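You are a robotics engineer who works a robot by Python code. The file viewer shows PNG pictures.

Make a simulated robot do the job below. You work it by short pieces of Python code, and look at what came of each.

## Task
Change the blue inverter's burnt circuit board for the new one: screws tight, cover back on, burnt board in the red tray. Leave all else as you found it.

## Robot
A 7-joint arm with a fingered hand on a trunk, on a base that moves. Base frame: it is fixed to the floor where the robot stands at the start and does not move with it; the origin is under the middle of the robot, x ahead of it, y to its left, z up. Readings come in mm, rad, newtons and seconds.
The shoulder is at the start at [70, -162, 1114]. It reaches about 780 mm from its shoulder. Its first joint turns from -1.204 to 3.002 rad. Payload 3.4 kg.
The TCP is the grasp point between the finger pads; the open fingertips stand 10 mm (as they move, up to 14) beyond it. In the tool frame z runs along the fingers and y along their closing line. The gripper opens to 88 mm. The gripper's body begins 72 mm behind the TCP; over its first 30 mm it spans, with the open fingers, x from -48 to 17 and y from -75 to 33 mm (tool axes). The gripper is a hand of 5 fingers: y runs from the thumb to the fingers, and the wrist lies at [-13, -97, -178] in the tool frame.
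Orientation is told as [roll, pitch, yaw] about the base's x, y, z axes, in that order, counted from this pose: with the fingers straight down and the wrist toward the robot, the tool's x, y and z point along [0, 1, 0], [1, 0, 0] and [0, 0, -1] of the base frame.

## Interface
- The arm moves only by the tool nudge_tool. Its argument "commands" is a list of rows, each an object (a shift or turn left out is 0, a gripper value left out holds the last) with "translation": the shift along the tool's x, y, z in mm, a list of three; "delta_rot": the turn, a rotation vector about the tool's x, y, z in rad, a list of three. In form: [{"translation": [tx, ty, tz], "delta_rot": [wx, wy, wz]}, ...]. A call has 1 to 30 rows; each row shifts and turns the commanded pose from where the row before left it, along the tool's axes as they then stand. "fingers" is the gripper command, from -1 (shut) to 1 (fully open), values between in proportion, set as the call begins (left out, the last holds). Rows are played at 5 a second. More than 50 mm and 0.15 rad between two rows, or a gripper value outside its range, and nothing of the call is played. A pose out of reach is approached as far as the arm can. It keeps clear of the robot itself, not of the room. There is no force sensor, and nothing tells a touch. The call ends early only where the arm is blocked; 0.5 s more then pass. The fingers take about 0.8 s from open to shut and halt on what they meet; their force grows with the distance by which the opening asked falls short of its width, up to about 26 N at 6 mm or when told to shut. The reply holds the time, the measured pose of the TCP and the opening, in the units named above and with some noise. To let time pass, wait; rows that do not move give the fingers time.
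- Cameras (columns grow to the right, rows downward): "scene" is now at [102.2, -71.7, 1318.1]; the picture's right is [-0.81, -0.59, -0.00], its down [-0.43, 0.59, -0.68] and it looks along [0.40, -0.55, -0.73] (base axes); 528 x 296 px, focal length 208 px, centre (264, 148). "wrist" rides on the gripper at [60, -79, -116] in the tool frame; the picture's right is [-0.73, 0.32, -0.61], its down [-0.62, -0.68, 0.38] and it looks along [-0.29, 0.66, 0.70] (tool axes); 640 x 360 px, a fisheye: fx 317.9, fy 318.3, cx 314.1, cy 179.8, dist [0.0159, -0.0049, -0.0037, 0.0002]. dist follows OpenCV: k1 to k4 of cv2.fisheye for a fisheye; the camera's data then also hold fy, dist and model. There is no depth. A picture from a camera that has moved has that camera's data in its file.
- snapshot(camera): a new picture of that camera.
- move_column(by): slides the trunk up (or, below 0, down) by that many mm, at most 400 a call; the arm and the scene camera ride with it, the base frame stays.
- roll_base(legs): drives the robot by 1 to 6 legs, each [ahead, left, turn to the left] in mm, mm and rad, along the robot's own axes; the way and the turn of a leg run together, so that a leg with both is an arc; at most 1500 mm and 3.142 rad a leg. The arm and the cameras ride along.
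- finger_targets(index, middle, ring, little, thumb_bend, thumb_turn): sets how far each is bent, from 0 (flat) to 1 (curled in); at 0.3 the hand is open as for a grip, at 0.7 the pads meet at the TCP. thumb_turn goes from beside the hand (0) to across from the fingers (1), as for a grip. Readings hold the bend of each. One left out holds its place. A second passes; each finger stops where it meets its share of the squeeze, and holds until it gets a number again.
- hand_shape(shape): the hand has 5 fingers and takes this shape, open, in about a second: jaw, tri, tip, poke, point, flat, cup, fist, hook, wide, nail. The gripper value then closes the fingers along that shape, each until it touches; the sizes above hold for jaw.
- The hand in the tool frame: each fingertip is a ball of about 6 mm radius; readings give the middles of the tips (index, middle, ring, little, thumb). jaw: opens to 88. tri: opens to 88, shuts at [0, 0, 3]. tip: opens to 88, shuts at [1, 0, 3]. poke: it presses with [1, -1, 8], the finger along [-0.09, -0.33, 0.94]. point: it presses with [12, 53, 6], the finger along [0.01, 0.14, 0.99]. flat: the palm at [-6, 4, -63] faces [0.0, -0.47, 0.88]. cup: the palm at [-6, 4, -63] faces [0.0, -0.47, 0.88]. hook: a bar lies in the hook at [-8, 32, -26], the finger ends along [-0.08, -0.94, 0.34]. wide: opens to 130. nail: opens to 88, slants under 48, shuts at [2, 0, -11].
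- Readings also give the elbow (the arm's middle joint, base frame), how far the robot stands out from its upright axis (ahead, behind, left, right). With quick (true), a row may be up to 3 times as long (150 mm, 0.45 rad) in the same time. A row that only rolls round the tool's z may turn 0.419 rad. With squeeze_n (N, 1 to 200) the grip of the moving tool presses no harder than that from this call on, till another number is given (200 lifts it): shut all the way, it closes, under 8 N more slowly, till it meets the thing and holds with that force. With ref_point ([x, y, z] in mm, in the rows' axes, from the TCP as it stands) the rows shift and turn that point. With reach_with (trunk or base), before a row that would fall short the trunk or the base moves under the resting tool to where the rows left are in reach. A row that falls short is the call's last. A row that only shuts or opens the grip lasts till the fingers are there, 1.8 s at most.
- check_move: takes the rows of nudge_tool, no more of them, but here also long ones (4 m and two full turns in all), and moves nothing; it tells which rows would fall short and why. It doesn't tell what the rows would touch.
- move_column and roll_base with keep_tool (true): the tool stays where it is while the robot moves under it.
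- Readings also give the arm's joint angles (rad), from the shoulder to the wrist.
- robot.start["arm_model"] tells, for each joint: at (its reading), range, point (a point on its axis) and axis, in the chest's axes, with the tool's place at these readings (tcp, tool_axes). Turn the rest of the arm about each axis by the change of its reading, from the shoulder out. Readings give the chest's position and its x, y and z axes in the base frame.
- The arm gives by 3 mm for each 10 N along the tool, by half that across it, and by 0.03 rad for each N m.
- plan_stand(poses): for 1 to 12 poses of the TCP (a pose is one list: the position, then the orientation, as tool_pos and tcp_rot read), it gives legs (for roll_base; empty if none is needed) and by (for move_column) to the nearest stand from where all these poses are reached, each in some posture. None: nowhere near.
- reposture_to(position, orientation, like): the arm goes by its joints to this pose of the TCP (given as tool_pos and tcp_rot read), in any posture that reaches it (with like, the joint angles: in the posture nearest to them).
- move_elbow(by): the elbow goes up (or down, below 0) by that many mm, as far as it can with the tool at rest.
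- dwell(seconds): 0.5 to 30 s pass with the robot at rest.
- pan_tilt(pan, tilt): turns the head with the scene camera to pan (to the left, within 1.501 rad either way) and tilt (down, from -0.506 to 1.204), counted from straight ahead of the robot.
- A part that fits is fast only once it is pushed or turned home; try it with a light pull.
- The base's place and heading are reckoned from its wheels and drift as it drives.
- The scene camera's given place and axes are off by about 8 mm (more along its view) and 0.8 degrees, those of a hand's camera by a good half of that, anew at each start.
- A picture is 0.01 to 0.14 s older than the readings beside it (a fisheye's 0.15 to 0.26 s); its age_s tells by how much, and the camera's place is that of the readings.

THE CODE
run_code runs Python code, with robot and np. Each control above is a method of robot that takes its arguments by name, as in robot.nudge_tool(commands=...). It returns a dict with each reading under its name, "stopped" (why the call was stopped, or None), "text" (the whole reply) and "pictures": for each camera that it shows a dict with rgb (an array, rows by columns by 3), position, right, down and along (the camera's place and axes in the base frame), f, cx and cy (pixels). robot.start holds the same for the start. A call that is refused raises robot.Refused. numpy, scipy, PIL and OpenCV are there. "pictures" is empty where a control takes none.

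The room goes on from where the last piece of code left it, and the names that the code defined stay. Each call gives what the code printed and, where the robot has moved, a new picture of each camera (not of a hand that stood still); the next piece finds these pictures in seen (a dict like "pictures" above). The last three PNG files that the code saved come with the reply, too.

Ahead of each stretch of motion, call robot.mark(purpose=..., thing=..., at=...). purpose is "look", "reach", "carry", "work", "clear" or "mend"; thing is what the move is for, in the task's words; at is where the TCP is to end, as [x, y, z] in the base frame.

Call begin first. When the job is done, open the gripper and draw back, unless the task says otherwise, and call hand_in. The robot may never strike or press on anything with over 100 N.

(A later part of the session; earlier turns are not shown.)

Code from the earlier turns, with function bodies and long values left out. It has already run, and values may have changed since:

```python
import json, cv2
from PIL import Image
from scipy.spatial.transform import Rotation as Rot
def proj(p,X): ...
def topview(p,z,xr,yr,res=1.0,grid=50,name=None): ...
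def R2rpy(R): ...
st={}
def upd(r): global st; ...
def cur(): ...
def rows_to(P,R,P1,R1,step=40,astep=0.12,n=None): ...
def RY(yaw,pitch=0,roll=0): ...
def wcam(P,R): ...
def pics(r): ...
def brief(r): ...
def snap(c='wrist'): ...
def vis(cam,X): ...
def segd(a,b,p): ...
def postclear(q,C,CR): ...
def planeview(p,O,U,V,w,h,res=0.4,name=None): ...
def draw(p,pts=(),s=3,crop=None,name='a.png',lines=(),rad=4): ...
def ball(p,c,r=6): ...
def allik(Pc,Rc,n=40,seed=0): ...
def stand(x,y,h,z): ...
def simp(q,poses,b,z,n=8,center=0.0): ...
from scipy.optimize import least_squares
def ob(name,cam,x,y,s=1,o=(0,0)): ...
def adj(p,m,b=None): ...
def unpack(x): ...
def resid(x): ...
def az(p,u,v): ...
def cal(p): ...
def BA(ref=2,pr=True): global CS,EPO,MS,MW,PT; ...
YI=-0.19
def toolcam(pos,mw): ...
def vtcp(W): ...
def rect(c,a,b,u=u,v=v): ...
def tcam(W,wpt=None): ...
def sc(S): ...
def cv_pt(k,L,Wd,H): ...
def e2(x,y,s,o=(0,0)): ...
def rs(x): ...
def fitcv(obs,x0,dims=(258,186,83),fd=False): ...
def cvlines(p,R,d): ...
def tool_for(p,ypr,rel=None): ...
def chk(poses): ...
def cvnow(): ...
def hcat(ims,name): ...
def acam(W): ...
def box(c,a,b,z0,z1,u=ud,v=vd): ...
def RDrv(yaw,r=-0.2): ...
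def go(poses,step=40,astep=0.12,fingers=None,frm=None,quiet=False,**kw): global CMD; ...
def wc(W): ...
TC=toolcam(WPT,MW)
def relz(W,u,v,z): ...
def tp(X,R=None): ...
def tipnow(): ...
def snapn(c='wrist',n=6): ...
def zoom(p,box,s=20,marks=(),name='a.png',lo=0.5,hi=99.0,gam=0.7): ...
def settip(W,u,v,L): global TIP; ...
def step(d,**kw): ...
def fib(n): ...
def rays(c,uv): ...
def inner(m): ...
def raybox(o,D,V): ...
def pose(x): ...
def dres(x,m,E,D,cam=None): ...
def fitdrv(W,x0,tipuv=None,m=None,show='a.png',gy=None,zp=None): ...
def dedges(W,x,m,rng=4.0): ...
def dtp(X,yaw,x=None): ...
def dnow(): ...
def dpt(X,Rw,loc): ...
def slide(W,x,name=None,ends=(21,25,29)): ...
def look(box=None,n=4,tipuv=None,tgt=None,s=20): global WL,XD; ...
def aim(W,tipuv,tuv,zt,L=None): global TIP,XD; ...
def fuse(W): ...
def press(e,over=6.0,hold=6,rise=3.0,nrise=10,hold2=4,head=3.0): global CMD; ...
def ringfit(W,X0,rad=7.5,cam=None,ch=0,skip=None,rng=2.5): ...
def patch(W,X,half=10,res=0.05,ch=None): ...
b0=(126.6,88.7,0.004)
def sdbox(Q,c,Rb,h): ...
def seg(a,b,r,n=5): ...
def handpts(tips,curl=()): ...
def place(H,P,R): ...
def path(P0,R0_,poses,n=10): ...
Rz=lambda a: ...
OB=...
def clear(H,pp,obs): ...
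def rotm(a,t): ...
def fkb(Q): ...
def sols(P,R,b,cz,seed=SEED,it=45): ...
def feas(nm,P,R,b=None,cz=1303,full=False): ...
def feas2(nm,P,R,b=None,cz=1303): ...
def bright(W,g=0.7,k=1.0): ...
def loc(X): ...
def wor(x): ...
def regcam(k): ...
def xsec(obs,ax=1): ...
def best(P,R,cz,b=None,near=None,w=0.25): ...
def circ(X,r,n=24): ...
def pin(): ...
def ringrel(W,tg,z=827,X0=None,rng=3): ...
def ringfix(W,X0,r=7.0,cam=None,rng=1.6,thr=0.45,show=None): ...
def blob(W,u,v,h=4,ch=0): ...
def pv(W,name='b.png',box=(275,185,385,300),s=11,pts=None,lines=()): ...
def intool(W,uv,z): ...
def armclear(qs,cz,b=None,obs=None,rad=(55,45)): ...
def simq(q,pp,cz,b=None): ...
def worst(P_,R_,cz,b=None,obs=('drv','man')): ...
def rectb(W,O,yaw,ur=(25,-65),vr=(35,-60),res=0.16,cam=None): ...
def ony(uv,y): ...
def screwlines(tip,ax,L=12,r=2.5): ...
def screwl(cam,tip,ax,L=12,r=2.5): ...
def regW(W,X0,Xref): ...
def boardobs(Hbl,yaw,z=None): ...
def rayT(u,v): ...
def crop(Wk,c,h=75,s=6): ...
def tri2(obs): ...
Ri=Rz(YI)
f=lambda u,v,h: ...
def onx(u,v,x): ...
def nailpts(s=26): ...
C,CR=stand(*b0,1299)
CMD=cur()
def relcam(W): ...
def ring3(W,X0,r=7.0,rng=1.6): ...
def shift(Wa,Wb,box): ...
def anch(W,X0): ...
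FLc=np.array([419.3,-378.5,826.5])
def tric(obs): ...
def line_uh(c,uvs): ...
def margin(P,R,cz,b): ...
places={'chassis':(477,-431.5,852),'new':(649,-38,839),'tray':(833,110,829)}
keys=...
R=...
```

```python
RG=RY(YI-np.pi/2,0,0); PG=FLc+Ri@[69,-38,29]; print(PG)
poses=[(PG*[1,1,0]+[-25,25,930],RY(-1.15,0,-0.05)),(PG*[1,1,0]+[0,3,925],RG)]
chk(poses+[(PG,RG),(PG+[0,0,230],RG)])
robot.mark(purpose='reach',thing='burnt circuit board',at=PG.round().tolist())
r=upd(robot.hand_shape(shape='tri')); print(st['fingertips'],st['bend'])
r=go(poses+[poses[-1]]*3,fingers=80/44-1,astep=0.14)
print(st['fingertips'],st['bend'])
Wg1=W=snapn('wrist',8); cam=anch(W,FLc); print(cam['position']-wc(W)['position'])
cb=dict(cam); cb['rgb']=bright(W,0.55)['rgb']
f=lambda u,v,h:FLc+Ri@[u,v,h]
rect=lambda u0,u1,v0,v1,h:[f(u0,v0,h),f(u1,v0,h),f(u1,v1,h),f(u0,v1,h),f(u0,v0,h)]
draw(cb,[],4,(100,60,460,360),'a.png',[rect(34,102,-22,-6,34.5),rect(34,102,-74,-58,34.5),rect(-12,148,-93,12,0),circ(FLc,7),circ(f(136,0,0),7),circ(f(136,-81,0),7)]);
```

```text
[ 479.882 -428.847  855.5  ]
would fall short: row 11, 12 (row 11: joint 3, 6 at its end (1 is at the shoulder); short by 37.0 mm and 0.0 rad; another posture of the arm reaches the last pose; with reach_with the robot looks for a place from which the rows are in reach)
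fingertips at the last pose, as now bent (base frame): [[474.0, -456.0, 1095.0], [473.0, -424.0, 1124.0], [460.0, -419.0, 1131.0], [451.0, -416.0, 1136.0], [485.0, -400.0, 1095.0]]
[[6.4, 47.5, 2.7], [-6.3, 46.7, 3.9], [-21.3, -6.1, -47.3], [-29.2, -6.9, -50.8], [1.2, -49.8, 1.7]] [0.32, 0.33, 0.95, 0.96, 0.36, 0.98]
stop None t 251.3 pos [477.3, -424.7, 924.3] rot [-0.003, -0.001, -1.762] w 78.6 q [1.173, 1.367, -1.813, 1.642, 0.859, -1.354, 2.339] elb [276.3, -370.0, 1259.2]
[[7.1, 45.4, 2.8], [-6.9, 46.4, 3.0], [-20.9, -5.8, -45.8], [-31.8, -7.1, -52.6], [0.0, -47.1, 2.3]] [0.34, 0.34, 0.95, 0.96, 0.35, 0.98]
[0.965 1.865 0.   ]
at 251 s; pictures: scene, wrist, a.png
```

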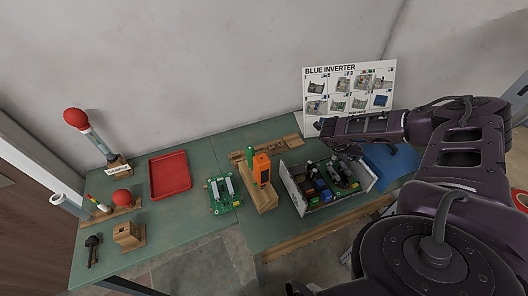

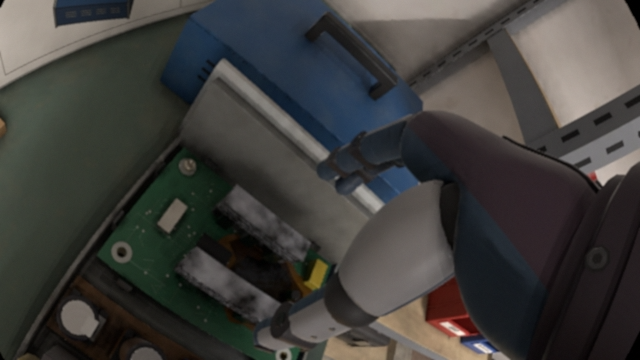

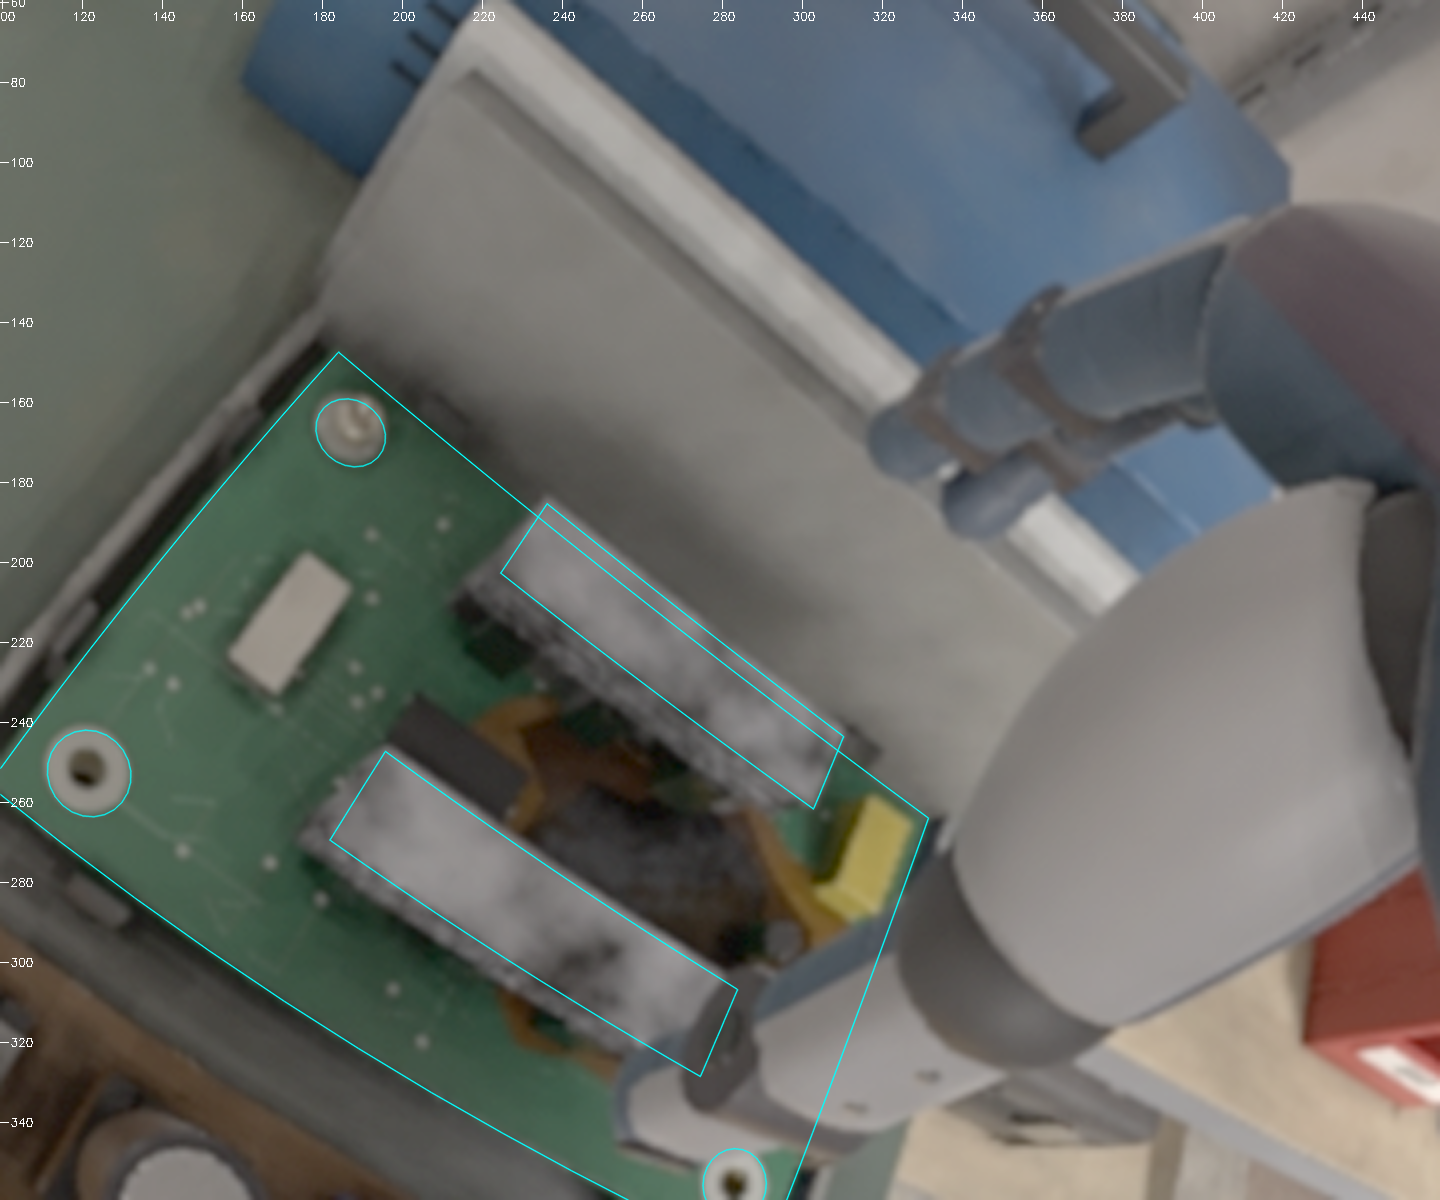

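```python
Pm,_=cur(); true=Pm+(cam['position']-wc(W)['position'])*0.7; bias=CMD[0]-true; bias[2]=0; print(bias)
PG=f(69,-39,29); PGc=PG+bias
r=go([(PGc+[0,0,60],RG),(PGc+[0,0,20],RG,20),(PGc+[0,0,20],RG),(PGc+[0,0,20],RG),(PGc+[0,0,20],RG)])
Wg2=W=snapn('wrist',8); cam=anch(W,f(136,0,0)); print(cam['position']-wc(W)['position'],st['fingertips'])
P,R=cur(); Pt=cam['position']-R@TC['position']; print('true tcp uvh',Ri.T@(Pt-FLc))
cb=dict(cam); cb['rgb']=bright(W,0.55)['rgb']
draw(cb,[Pt+R@np.array(t) for t in st['fingertips']],4,(100,60,460,360),'a.png',[rect(34,102,-22,-6,34.5),rect(34,102,-75,-58.5,34.5),rect(-12,148,-93,12,0),circ(FLc,7),circ(f(136,0,0),7),circ(f(136,-81,0),7)]);
```

```text
[ 1.906 -2.453  0.   ]
stop None t 252.6 pos [480.8, -431.5, 874.6] rot [-0.003, -0.003, -1.761] w 78.6 q [1.061, 1.26, -1.833, 1.477, 0.845, -1.22, 2.382] elb [299.2, -354.6, 1235.7]
Traceback (most recent call last):
  File "code204", line 5, in <module>
    Wg2=W=snapn('wrist',8); cam=anch(W,f(136,0,0)); print(cam['position']-wc(W)['position'],st['fingertips'])
                                ~~~~^^^^^^^^^^^^^^
  File "code197", line 4, in anch
    c=wc(W); X=ringfix(W,X0,7.0,cam=c)[0]; c=dict(c); c['position']=c['position']+(np.array(X0)-X); return c
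               ~~~~~~~^^^^^^^^^^^^^^^^
  File "code119", line 12, in ringfix
    pts=np.array(pts); s=least_squares(lambda x:np.linalg.norm(pts-x,axis=1)-r,X[:2],loss='cauchy',f_scale=0.2); X[:2]=s.x
                         ~~~~~~~~~~~~~^^^^^^^^^^^^^^^^^^^^^^^^^^^^^^^^^^^^^^^^^^^^^^^^^^^^^^^^^^^^^^^^^^^^^^^^^
  File "code119", line 12, in <lambda>
    pts=np.array(pts); s=least_squares(lambda x:np.linalg.norm(pts-x,axis=1)-r,X[:2],loss='cauchy',f_scale=0.2); X[:2]=s.x
                                                               ~~~^~
ValueError: operands could not be broadcast together with shapes (0,) (2,)
at 253 s; pictures: scene, wrist
```

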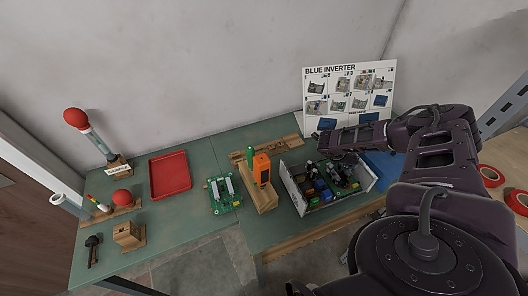

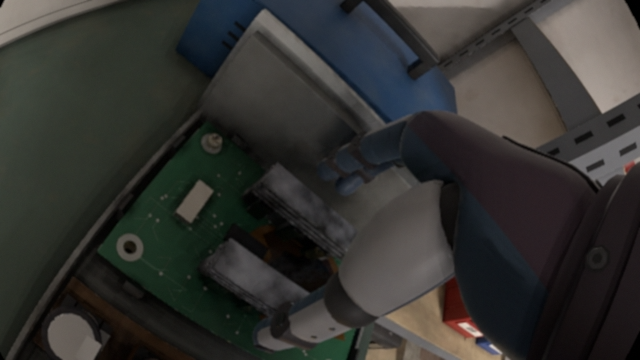

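```python
W=Wg2; X,rr,uv,_,n=ringfit(W,f(136,0,0),7.0); print(X,rr,uv,n)
cam=dict(wc(W)); cam['position']=cam['position']+(f(136,0,0)-X)
P,R=cur(); Pt=cam['position']-R@TC['position']; print('true tcp uvh',Ri.T@(Pt-FLc), Ri.T@(P-FLc),st['fingertips'])
cb=dict(cam); cb['rgb']=bright(W,0.55)['rgb']
draw(cb,[Pt+R@np.array(t) for t in st['fingertips']],4,(100,40,460,360),'a.png',[rect(34,102,-22,-6,34.5),rect(34,102,-75,-58.5,34.5),rect(-12,148,-93,12,0),circ(f(136,0,0),7),circ(f(136,-81,0),7),[f(160,-101,0),f(160,-101,68),f(-20,-101,68)]]);
```

```text
[ 553.    -405.822  826.5  ] 6.932629734153164 [129.501 246.885] 48
true tcp uvh [ 70.175 -39.282  47.05 ] [ 70.403 -40.431  48.1  ] [[7.1, 45.4, 2.8], [-6.9, 46.4, 3.0], [-20.9, -5.8, -45.8], [-31.8, -7.1, -52.6], [0.0, -47.1, 2.3]]
at 253 s; pictures: a.png
```

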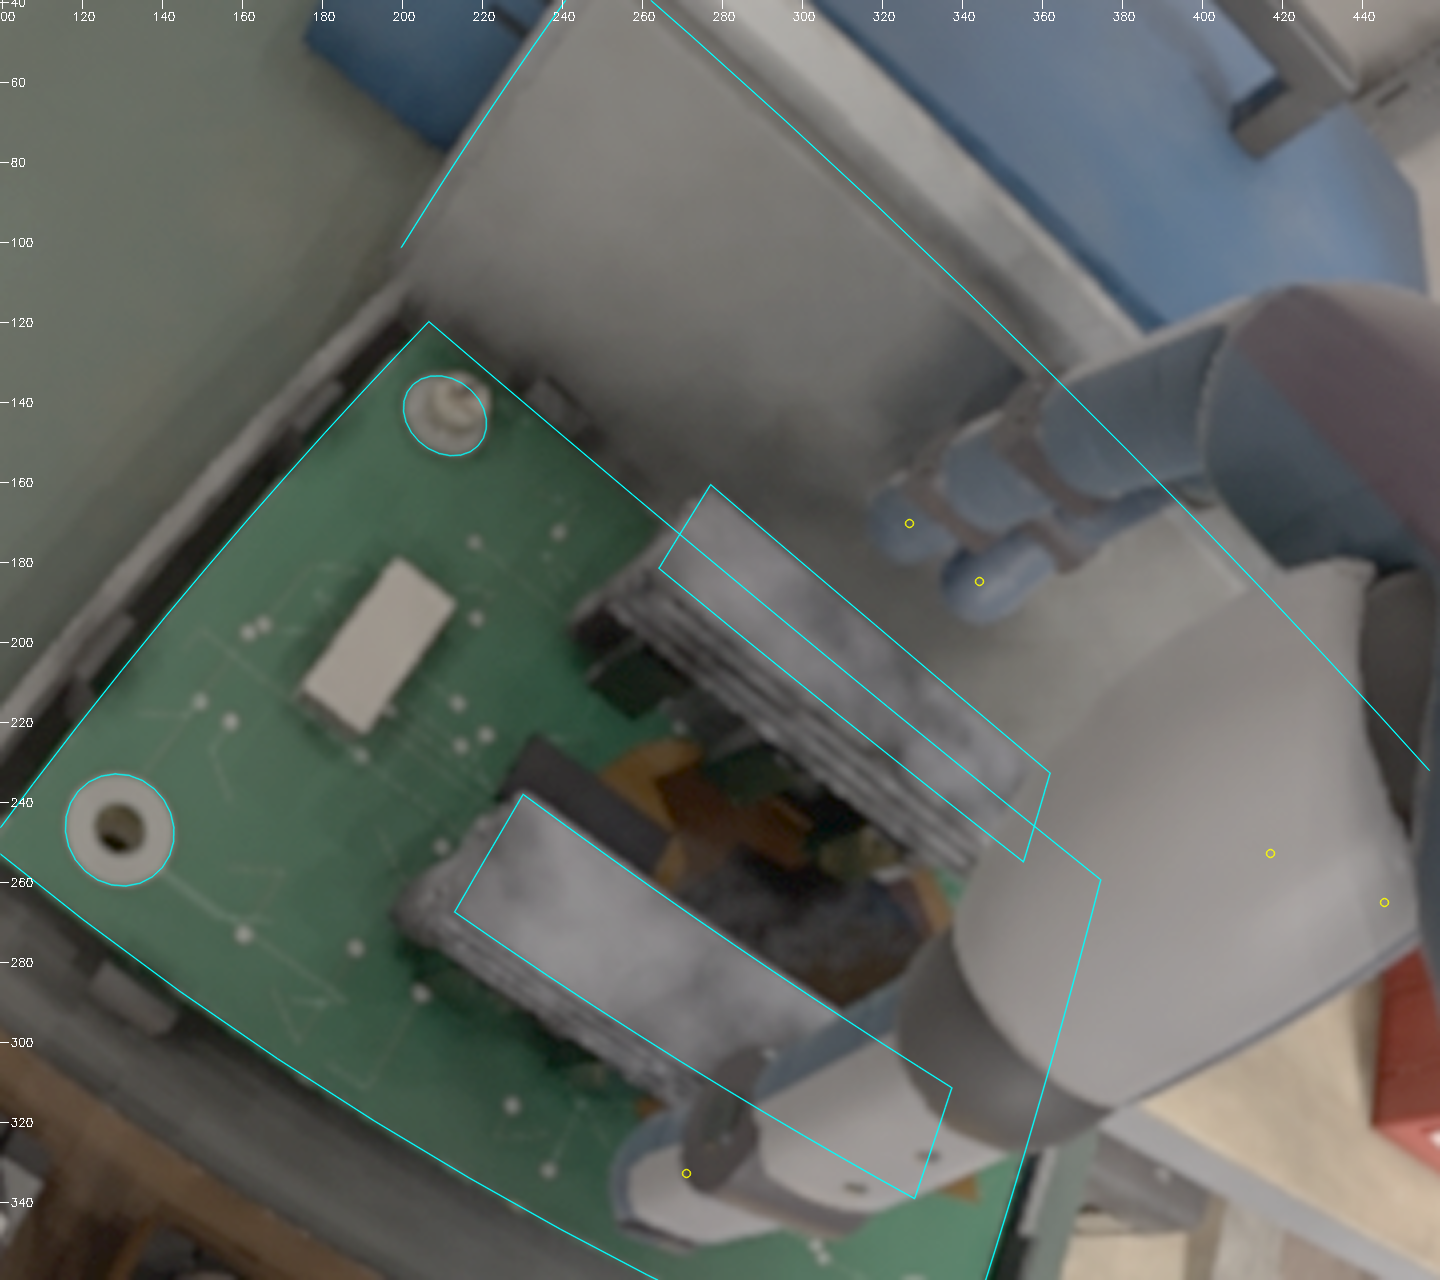

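```python
PG2=PGc+Ri@[-1.5,0,0]+[0,0,0.5]
r=go([(PG2,RG,10),(PG2,RG)])
r=go([(PG2,RG)]*2,fingers=-1,squeeze_n=15); print(st['fingertips'])
Wg3=snapn('wrist',4)
robot.mark(purpose='carry',thing='burnt circuit board to the red tray',at=[830,110,831])
PG3=PG2+[0,0,20]
r=go([(PG3,RG,4),(PG3,RG),(PG3,RG)]); print(st['fingertips'])
Wg4=W=snapn('wrist',6)
a=cv2.resize(bright(Wg3,0.55)['rgb'][60:360,90:410],None,fx=3,fy=3,interpolation=cv2.INTER_CUBIC); b=cv2.resize(bright(Wg4,0.55)['rgb'][60:360,90:410],None,fx=3,fy=3,interpolation=cv2.INTER_CUBIC)
Image.fromarray(np.hstack([a,b])).save('a.png')
```

```text
stop None t 253.4 pos [477.9, -430.2, 855.4] rot [-0.003, -0.001, -1.762] w 78.6 q [1.019, 1.222, -1.838, 1.428, 0.838, -1.18, 2.407] elb [301.3, -349.0, 1226.1]
stop None t 255.2 pos [477.8, -430.4, 855.8] rot [-0.003, -0.001, -1.762] w 63.2 q [1.019, 1.223, -1.838, 1.429, 0.84, -1.18, 2.407] elb [303.9, -353.7, 1223.9]
[[7.0, 40.3, 3.7], [-6.7, 40.4, 4.3], [-21.7, -5.9, -51.9], [-30.7, -6.5, -57.7], [-0.3, -36.1, 2.3]]
stop None t 256.9 pos [478.9, -430.0, 875.4] rot [-0.003, -0.001, -1.761] w 61.2 q [1.052, 1.269, -1.817, 1.494, 0.84, -1.23, 2.386] elb [292.4, -358.2, 1235.9]
[[7.0, 40.3, 3.7], [-6.7, 40.4, 4.3], [-20.8, -3.5, -54.0], [-30.7, -5.0, -59.4], [0.7, -34.4, 2.6]]
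at 257 s; pictures: scene, wrist, a.png
```

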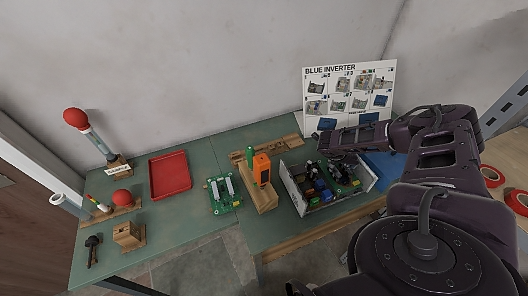

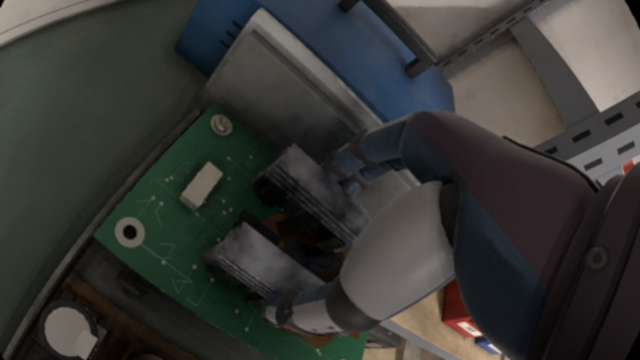

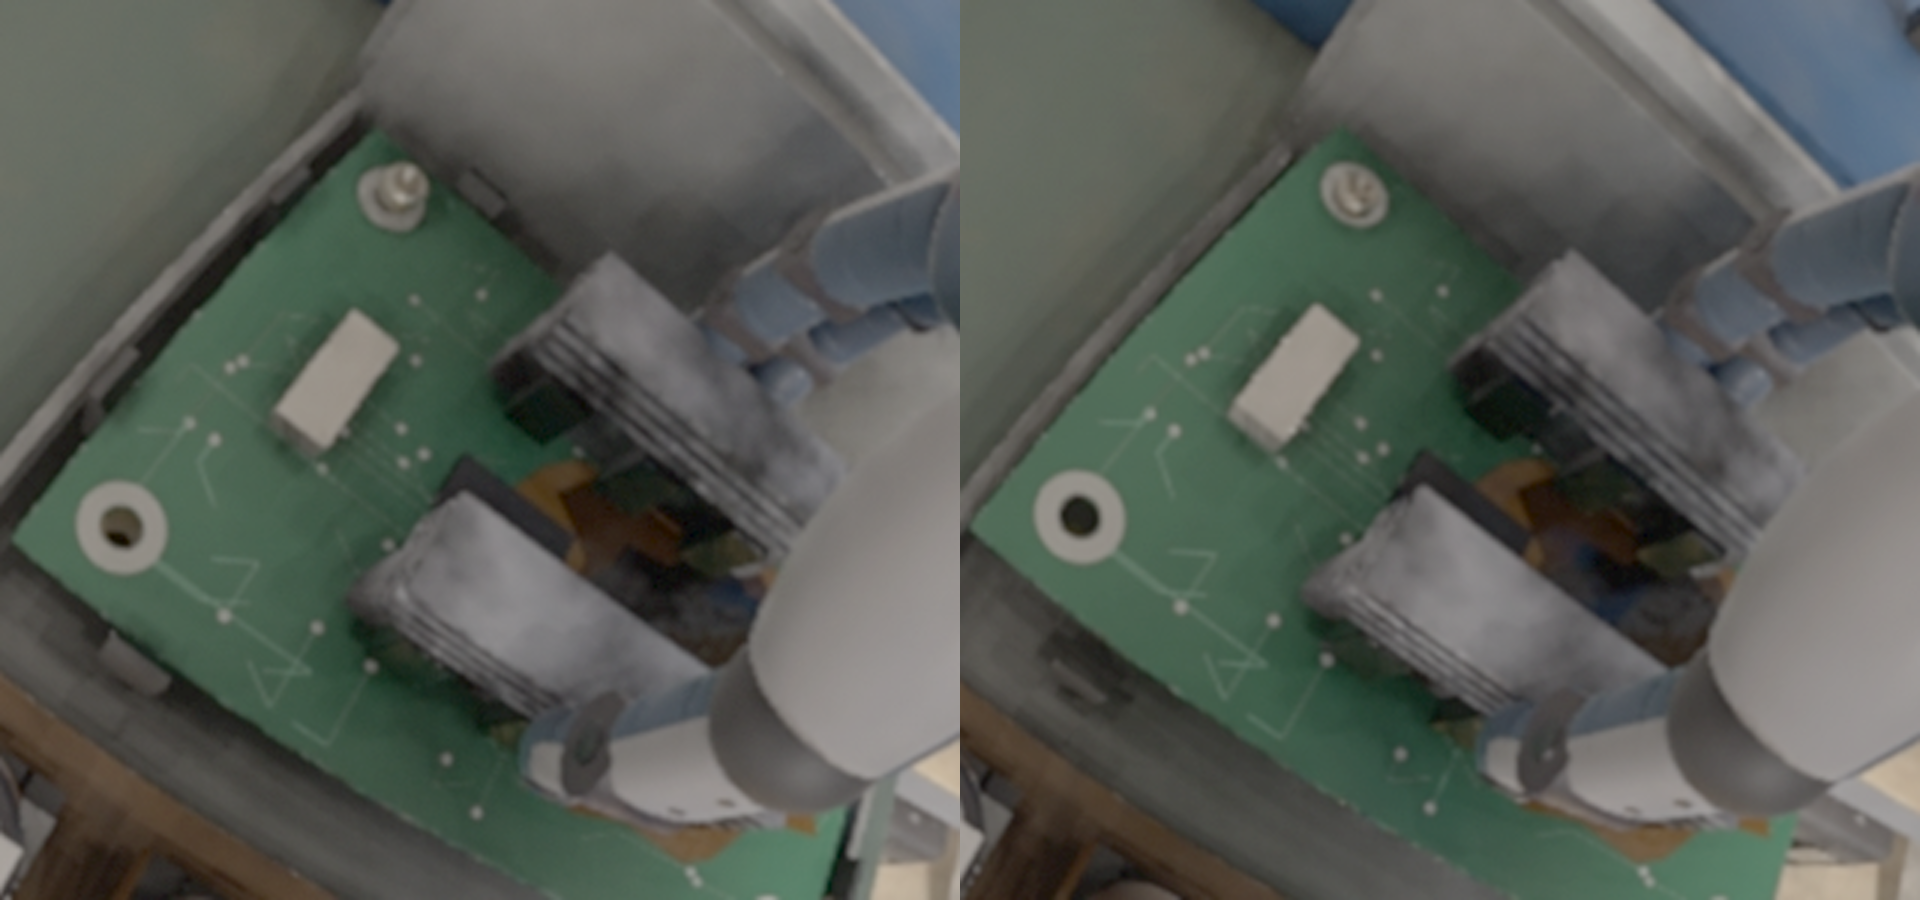

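```python
poses=[(PG3+[1,5,68],RY(-1.76,0,0.04),25),(PG3+[20,12,110],RY(-1.4,0,0.04)),(np.array([520,-400,1085.]),RY(-0.5,0,0))]
P_,R_=cur(); rows=[]
for w in poses: rows+=rows_to(P_,R_,w[0],w[1],40,0.14); P_,R_=np.array(w[0],float),w[1]
t=robot.check_move(commands=rows)['text']; print(len(rows),t)
pp=path(*CMD,poses,8); qs,me=simq(np.array(st['joint angles']),pp,1299); print(me,[q.round(2).tolist() for q in qs[7::8]],min(postclear(q,C,CR) for q in qs))
if t.startswith('every row'):
    r=go(poses+[poses[-1]],astep=0.14); print(st['fingertips'])
    Wg5=snapn('wrist',3); Sg5=snapn('scene',6)
    Image.fromarray(cv2.resize(Sg5['rgb'][140:220,265:400],None,fx=10,fy=10,interpolation=cv2.INTER_CUBIC)).save('c.png')
```

```text
12 every row is in reach
fingertips at the last pose, as now bent (base frame): [[558.0, -415.0, 1082.0], [551.0, -427.0, 1082.0], [506.0, -418.0, 1141.0], [500.0, -427.0, 1145.0], [489.0, -384.0, 1083.0]]
0.010250690436626863 [[1.17, 1.42, -1.76, 1.69, 0.84, -1.37, 2.33], [1.24, 1.53, -1.72, 1.83, 0.75, -1.28, 2.01], [1.36, 1.75, -1.53, 1.92, 1.07, -0.93, 0.87]] 142.72792659810108
stop None t 260.2 pos [518.7, -400.6, 1086.1] rot [-0.003, 0.001, -0.498] w 61.7 q [1.381, 1.758, -1.525, 1.939, 1.065, -0.956, 0.871] elb [163.8, -381.9, 1302.0]
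[[7.8, 39.2, 3.3], [-6.7, 40.4, 4.3], [-20.8, -3.5, -54.0], [-30.7, -5.0, -59.4], [-0.4, -35.4, 3.0]]
at 260 s; pictures: scene, wrist, c.png
```

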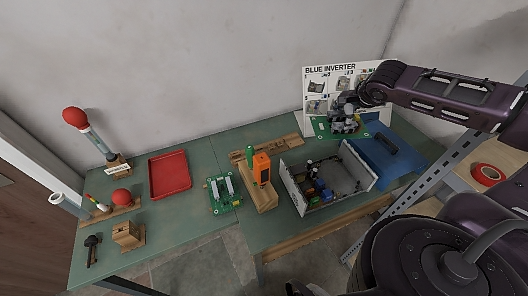

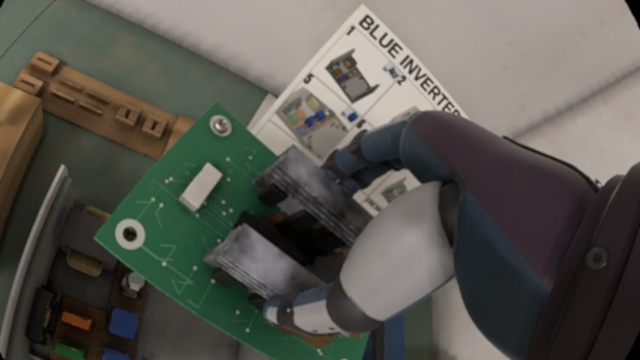

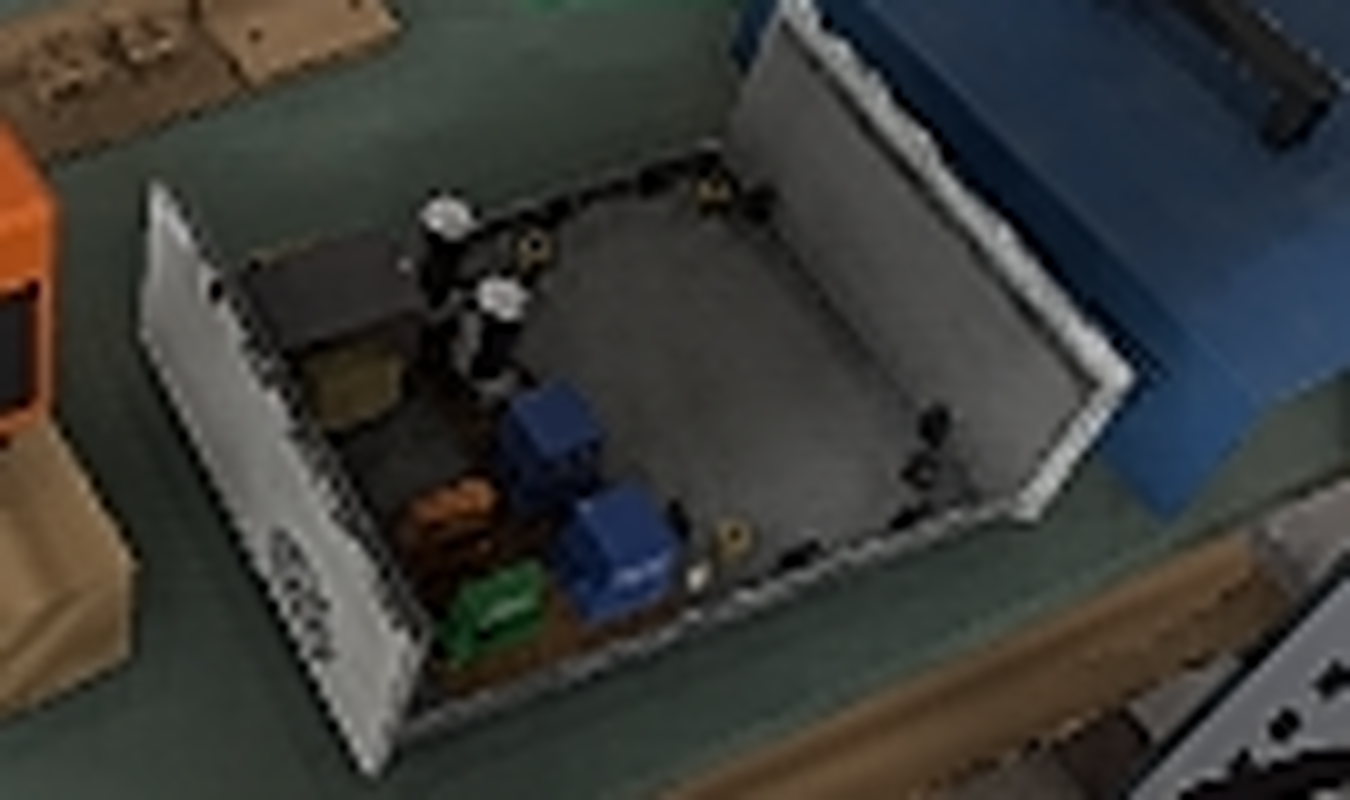

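```python
r=upd(robot.roll_base(legs=[[103.6,128.7,0.146]])); brief(r); print(r['robot x, y, heading'],r['chest position']); CMD=cur()
b1=b0; b2=tuple(r['robot x, y, heading'])
S=snapn('scene',6); cs=sc(S); topview(cs,817,(500,1050),(-300,450),res=0.6,name='a.png');
```

```text
stop None t 262.2 pos [677.5, -203.8, 1085.0] rot [0.003, 0.003, -0.355] w 60.8 q [1.379, 1.758, -1.525, 1.939, 1.068, -0.955, 0.873] elb [328.5, -231.8, 1305.8]
[220.3, 225.8, 0.15] [219.3, 219.6, 1296.5]
at 262 s; pictures: scene, wrist, a.png
```

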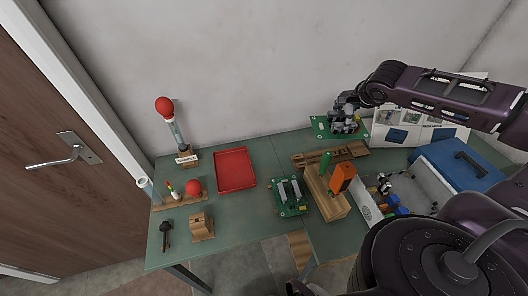

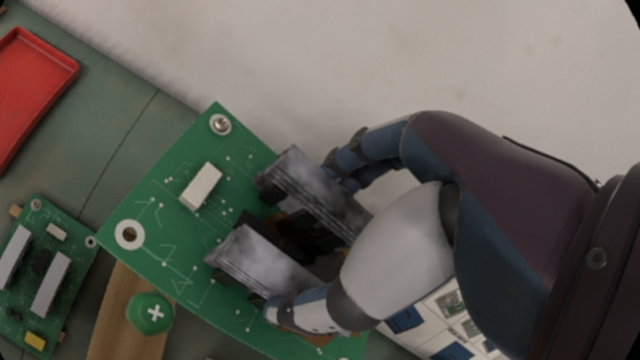

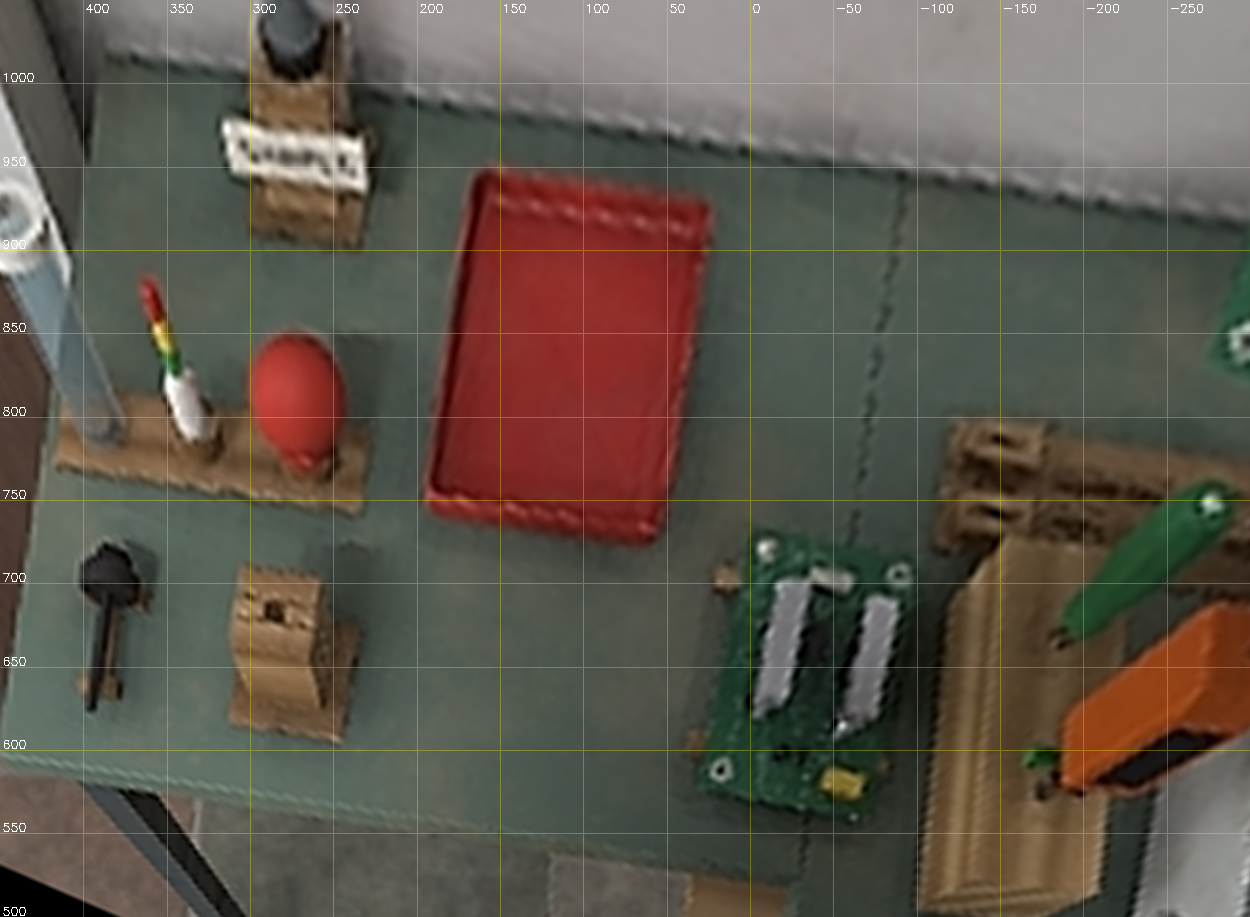

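```python
# old board turned half round: BR screw at the near-left corner; frame at that hole, u away from the robot, v left
O=np.zeros(3); I3=np.eye(3); g=lambda u,v,h:np.array([u,v,h],float)
RB={'fin1':(g(68,-14.2,26),I3,np.array([34,8.3,8.5])),'stem1':(g(68,-14.2,9),I3,np.array([34,3.5,9])),'tr1':(g(68,-20,8),I3,np.array([24,3.5,8])),'fin2':(g(68,-67,26),I3,np.array([34,8.3,8.5])),'conn':(g(13.5,-41,3),I3,np.array([5.3,12,3]))}
Hh=nailpts(25)
print('alpha ',[0,-0.1,-0.2])
for al in np.arange(-1.3,2.01,0.1):
    row=[]
    for roll in (0,-0.1,-0.2):
        R=RY(al,0,roll); P=np.array([0,0,6.])-R@np.array([2.3,-0.4,-10.7]); HP=place(Hh,P,R)
        d={k:float((sdbox(HP,*o_)-Hh[:,3]).min()) for k,o_ in RB.items()}; k=min(d,key=d.get); row.append(f'{d[k]:5.1f} {k:5s}')
    m=margin(np.array([770,155,812.]),RY(al-0.155,0,0),1200,b2)
    print(f'{al:5.1f}',*row,None if m is None else round(m[0],2))
```

```text
alpha  [0, -0.1, -0.2]
 -1.3   6.0 conn    5.9 conn    5.7 conn  0.05
 -1.2   5.4 conn    5.7 conn    4.6 fin1  0.08
 -1.1   4.0 conn    4.6 conn    2.2 fin1  0.12
 -1.0   3.3 conn    2.3 fin1    0.1 fin1  0.14
 -0.9   1.8 fin1   -0.2 fin1   -2.1 fin1  0.15
 -0.8  -0.4 fin1   -2.2 fin1   -4.0 fin1  0.18
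 -0.7  -2.4 fin1   -4.0 fin1   -5.5 fin1  0.16
 -0.6  -4.0 fin1   -5.5 fin1   -6.8 fin1  0.2
 -0.5  -5.4 fin1   -6.6 fin1   -7.8 fin1  0.21
 -0.4  -6.5 fin1   -7.5 fin1   -7.7 fin1  0.24
 -0.3  -7.3 fin1   -6.6 fin1   -4.5 fin1  0.26
 -0.2  -5.7 fin1   -3.4 fin1   -1.3 fin1  0.3
 -0.1  -2.6 fin1   -2.3 fin1   -2.5 fin1  0.35
  0.0  -3.4 fin1   -3.4 fin1   -3.4 fin1  0.38
  0.1  -5.7 fin1   -5.5 fin1   -5.3 fin1  0.44
  0.2  -7.6 fin1   -7.3 fin1   -6.9 fin1  0.45
  0.3  -9.3 fin1   -8.7 fin1   -8.1 fin1  0.55
  0.4 -10.5 fin1   -9.8 fin1   -9.0 fin1  0.62
  0.5 -12.7 fin1   -9.7 fin1   -6.5 fin1  0.68
  0.6 -13.2 fin1   -9.7 fin1   -6.5 fin1  0.74
  0.7 -12.9 fin1   -9.4 fin1   -6.8 fin1  0.79
  0.8 -11.5 fin1   -9.8 fin1   -6.9 fin1  0.82
  0.9  -9.6 fin1   -8.2 fin1   -6.5 fin1  0.84
  1.0 -10.1 fin1   -8.2 fin1   -6.0 fin1  0.9
  1.1  -8.3 fin1   -6.3 fin1   -4.5 fin1  0.89
  1.2  -8.3 fin1   -7.1 fin1   -4.7 fin1  0.88
  1.3  -7.1 fin1   -5.6 fin1   -2.9 fin1  0.86
  1.4  -3.5 fin1   -2.8 fin1    0.1 fin1  0.82
  1.5  -1.2 fin1    0.5 fin1    2.4 fin1  0.77
  1.6   0.9 conn    1.4 conn    1.8 conn  0.69
  1.7  -1.1 conn   -0.7 conn   -0.4 conn  0.61
  1.8  -2.1 conn   -2.0 conn   -1.9 conn  0.54
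  1.9  -2.2 conn   -2.2 conn   -2.3 conn  0.45
  2.0  -2.1 conn   -2.2 conn   -2.3 conn  0.38
at 262 s; pictures: none, as the robot has not moved
```

```python
Wh=snapn('wrist',8); 
# board frame: origin at hole FL, u to the back, v to the left, h up
def boardfit(Wk,obs,x0):
    def res(x):
        Rb_=Rot.from_rotvec(x[3:]).as_matrix()@Rb0; return np.concatenate([proj(TC,x[:3]+Rb_@(np.array(p)-[68,-40.5,0]))-uv for p,uv in obs])
    s=least_squares(res,x0); return s.x,np.abs(s.fun).max()
Rb0=RG.T@Ri
def ringpx(Wk,uv0,rpx):
    im=Wk['f32'][...,0]; y,x=np.mgrid[int(uv0[1]-rpx*1.4):int(uv0[1]+rpx*1.4)+1,int(uv0[0]-rpx*1.4):int(uv0[0]+rpx*1.4)+1]; sub=im[y,x]
    from scipy.ndimage import binary_fill_holes,label
    m=sub>(np.percentile(sub,15)+np.percentile(sub,85))/2; L,n=label(m); k=np.argmax(np.bincount(L.ravel())[1:])+1; m=binary_fill_holes(L==k); return np.array([x[m].mean(),y[m].mean()])
a=ringpx(Wh,(129.5,234),15); b=ringpx(Wh,(220,125),11); print(a,b)
im=draw(dict(TC,rgb=bright(Wh,0.6)['rgb']),[],5,(85,90,385,360),'a.png')
```

```text
[129.408 234.059] [219.745 123.865]
at 262 s; pictures: a.png
```

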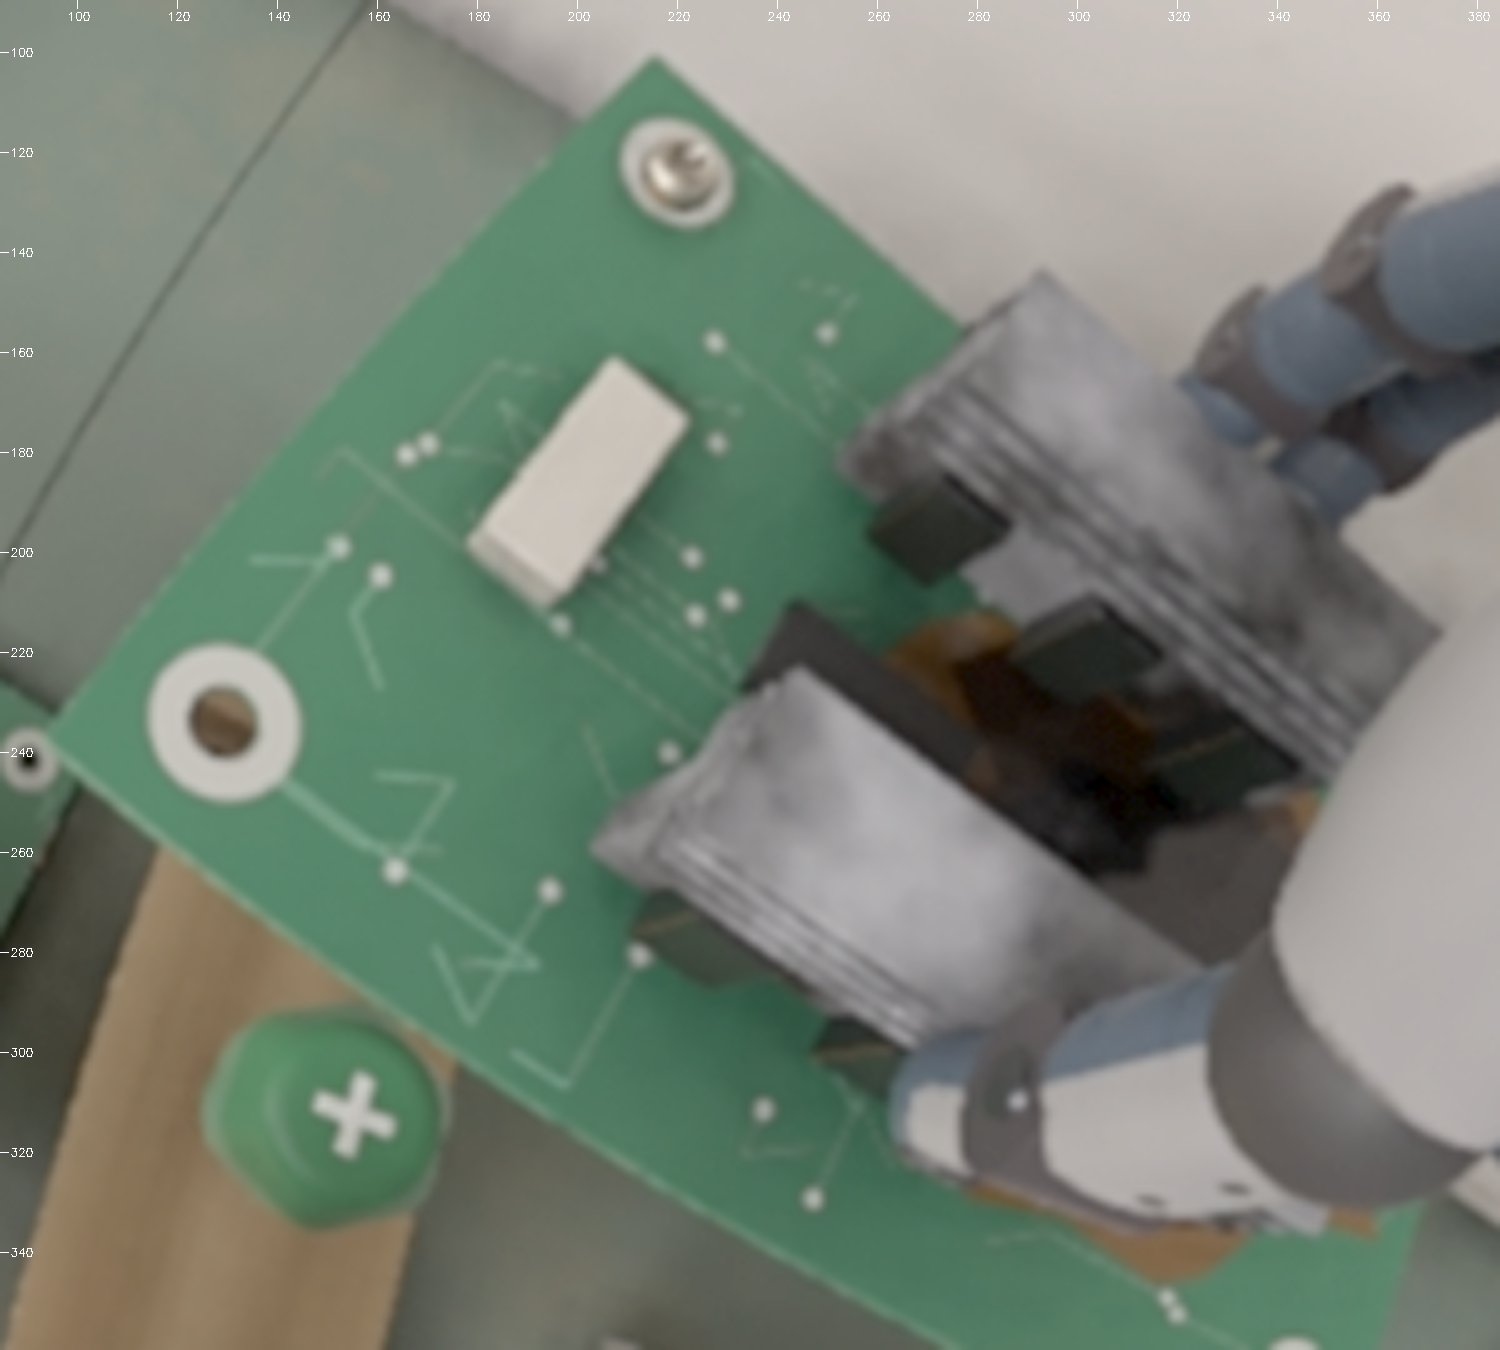

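```python
obs=[((136,0,0),a),((136,-81,0),b),((148,12,0),(94,236.7)),((148,-93,0),(215.5,100.7)),((102,-75,34.5),(293,143)),((34,-75,34.5),(372.5,216)),((102,-22,34.5),(244,222.5))]
x,e=boardfit(Wh,obs,[0,0,29,0,0,0]); print(x,e)
BT=x[:3]; BR_=Rot.from_rotvec(x[3:]).as_matrix()@Rb0
def bpt(P,R,u,v,h): return P+R@(BT+BR_@np.array([u-68,v+40.5,h]))
YT=-0.155; uT=np.array([np.cos(YT),np.sin(YT),0]); vT=np.array([-np.sin(YT),np.cos(YT),0])
RT0=Rz(YT+np.pi)@BR_.T; print(R2rpy(RT0))
NE=np.array([733.5,124.5,817])-1.5*uT   # where the middle of the board's edge (underside) is to rest
PT0=NE-RT0@(BT+BR_@np.array([80,0,-1.6])); print(PT0)
poses=[((775,-40,1075),RY(0.35,0,0)),((805,70,1000),RY(1.0,0,0)),(PT0+[0,0,60],RT0)]
pp=path(*CMD,poses+[(PT0,RT0)],8)
OB2=dict(OB,bulb=(np.array([775,270,850.]),I3,np.array([25,25,50.])),samp=(np.array([950,272,950.]),I3,np.array([30,30,200.])),wall=(np.array([1030,0,1000.]),Rz(YT),np.array([50,900,400.])))
HB=np.array([(*(BT+BR_@np.array([u-68,v+40.5,h])),3) for u in (-12,28,68,108,148) for v in (12,-40,-93) for h in (0,-10)]); clear(HB,pp,OB2)
for cz in (1297,1200):
    qs,me=simq(np.array(st['joint angles']),pp,cz,b=b2); print(cz,me,[q.round(2).tolist() for q in qs[7::8]],armclear(qs,cz,b=b2))
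chk(poses+[(PT0,RT0)])
```

```text
[ 1.154  4.411 33.687  0.     0.043 -0.018] 3.8195979711231303
[-0.043 -0.001  1.398]
[809.988 108.065 852.302]
   drv 64.1 at step 0 pt [  1. -48.  44.   3.]
   slide 145.6 at step 0 pt [-39. -47.  45.   3.]
   blk 157.1 at step 9 pt [-79. -47.  47.   3.]
   man 37.3 at step 2 pt [-39. -47.  45.   3.]
   lpl 131.7 at step 0 pt [-79. -47.  47.   3.]
   bulb 66.1 at step 23 pt [82. 55. 30.  3.]
   samp 89.7 at step 23 pt [-78.  58.  37.   3.]
   wall 85.4 at step 15 pt [-78.  58.  37.   3.]
1297 0.0024651745513427333 [[1.39, 1.34, -1.51, 1.74, 1.34, -0.84, 0.28], [1.25, 0.98, -1.49, 1.39, 1.79, -0.79, -0.61], [1.08, 0.7, -1.4, 0.97, 1.99, -0.92, -1.31], [0.99, 0.55, -1.35, 0.66, 2.06, -0.93, -1.54]] {'drv': 102, 'slide': 188, 'blk': 188, 'man': 120, 'lpl': 273}
1200 0.010942548674151283 [[1.49, 1.33, -1.3, 1.74, 1.45, -1.14, 0.23], [1.35, 1.02, -1.32, 1.48, 1.73, -1.04, -0.48], [1.2, 0.82, -1.31, 1.21, 1.87, -1.06, -1.06], [1.09, 0.75, -1.3, 1.08, 1.89, -0.99, -1.19]] {'drv': 27, 'slide': 126, 'blk': 170, 'man': 72, 'lpl': 198}
every row is in reach
fingertips at the last pose, as now bent (base frame): [[809.0, 149.0, 849.0], [824.0, 146.0, 850.0], [828.0, 101.0, 908.0], [837.0, 98.0, 913.0], [804.0, 73.0, 850.0]]
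at 262 s; pictures: scene, wrist
```

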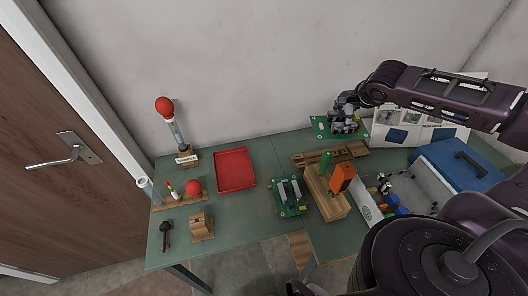

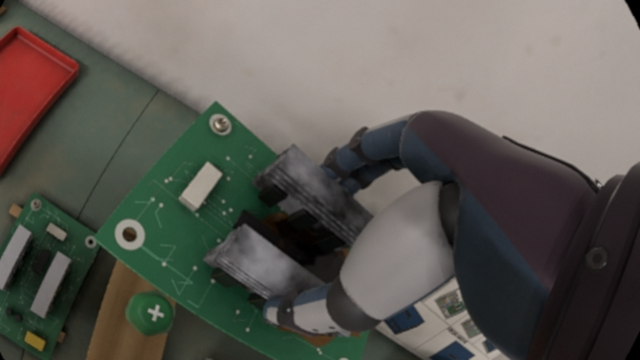

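```python
def boardfit2(obs,prior,w=(0.5,0.5,1.0,60,60,60)):
    def res(x):
        Rb_=Rot.from_rotvec(x[3:]).as_matrix()@Rb0; return np.concatenate([proj(TC,x[:3]+Rb_@(np.array(p)-[68,-40.5,0]))-uv for p,uv in obs]+[(x-prior)*np.array(w)])
    s=least_squares(res,prior); return s.x,s.fun.round(1)
x,e=boardfit2(obs[:4],np.array([0.5,1.5,29,0,0,0])); print(x,e)
BT=x[:3]; BR_=Rot.from_rotvec(x[3:]).as_matrix()@Rb0
RT0=Rz(YT+np.pi)@BR_.T; PT0=NE-RT0@(BT+BR_@np.array([80,0,-1.6])); print(R2rpy(RT0),PT0)
poses=[((775,-40,1075),RY(0.35,0,0)),((805,70,1000),RY(1.0,0,0)),(PT0+[2,0,32],RT0)]
r=go(poses+[poses[-1]]*3,step=35,astep=0.14)
Wt1=W=snapn('wrist',8); St1=snapn('scene',6)
Image.fromarray(cv2.resize(bright(W,0.6)['rgb'][0:360,0:420],None,fx=4,fy=4,interpolation=cv2.INTER_CUBIC)).save('a.png')
```

```text
[ 0.514  2.024 28.97  -0.005  0.     0.   ] [ 0.6 -0.6  0.1  0.7 -0.6  0.4 -0.1 -0.4  0.   0.3 -0.  -0.3  0.   0. ]
[-0.     0.005  1.416] [811.268 110.438 847.579]
stop None t 266.9 pos [815.4, 110.1, 880.8] rot [-0.004, 0.006, 1.415] w 60.9 q [1.037, 0.543, -1.323, 0.684, 2.0, -1.011, -1.459] elb [571.6, -24.1, 1163.7]
at 267 s; pictures: scene, wrist, a.png
```

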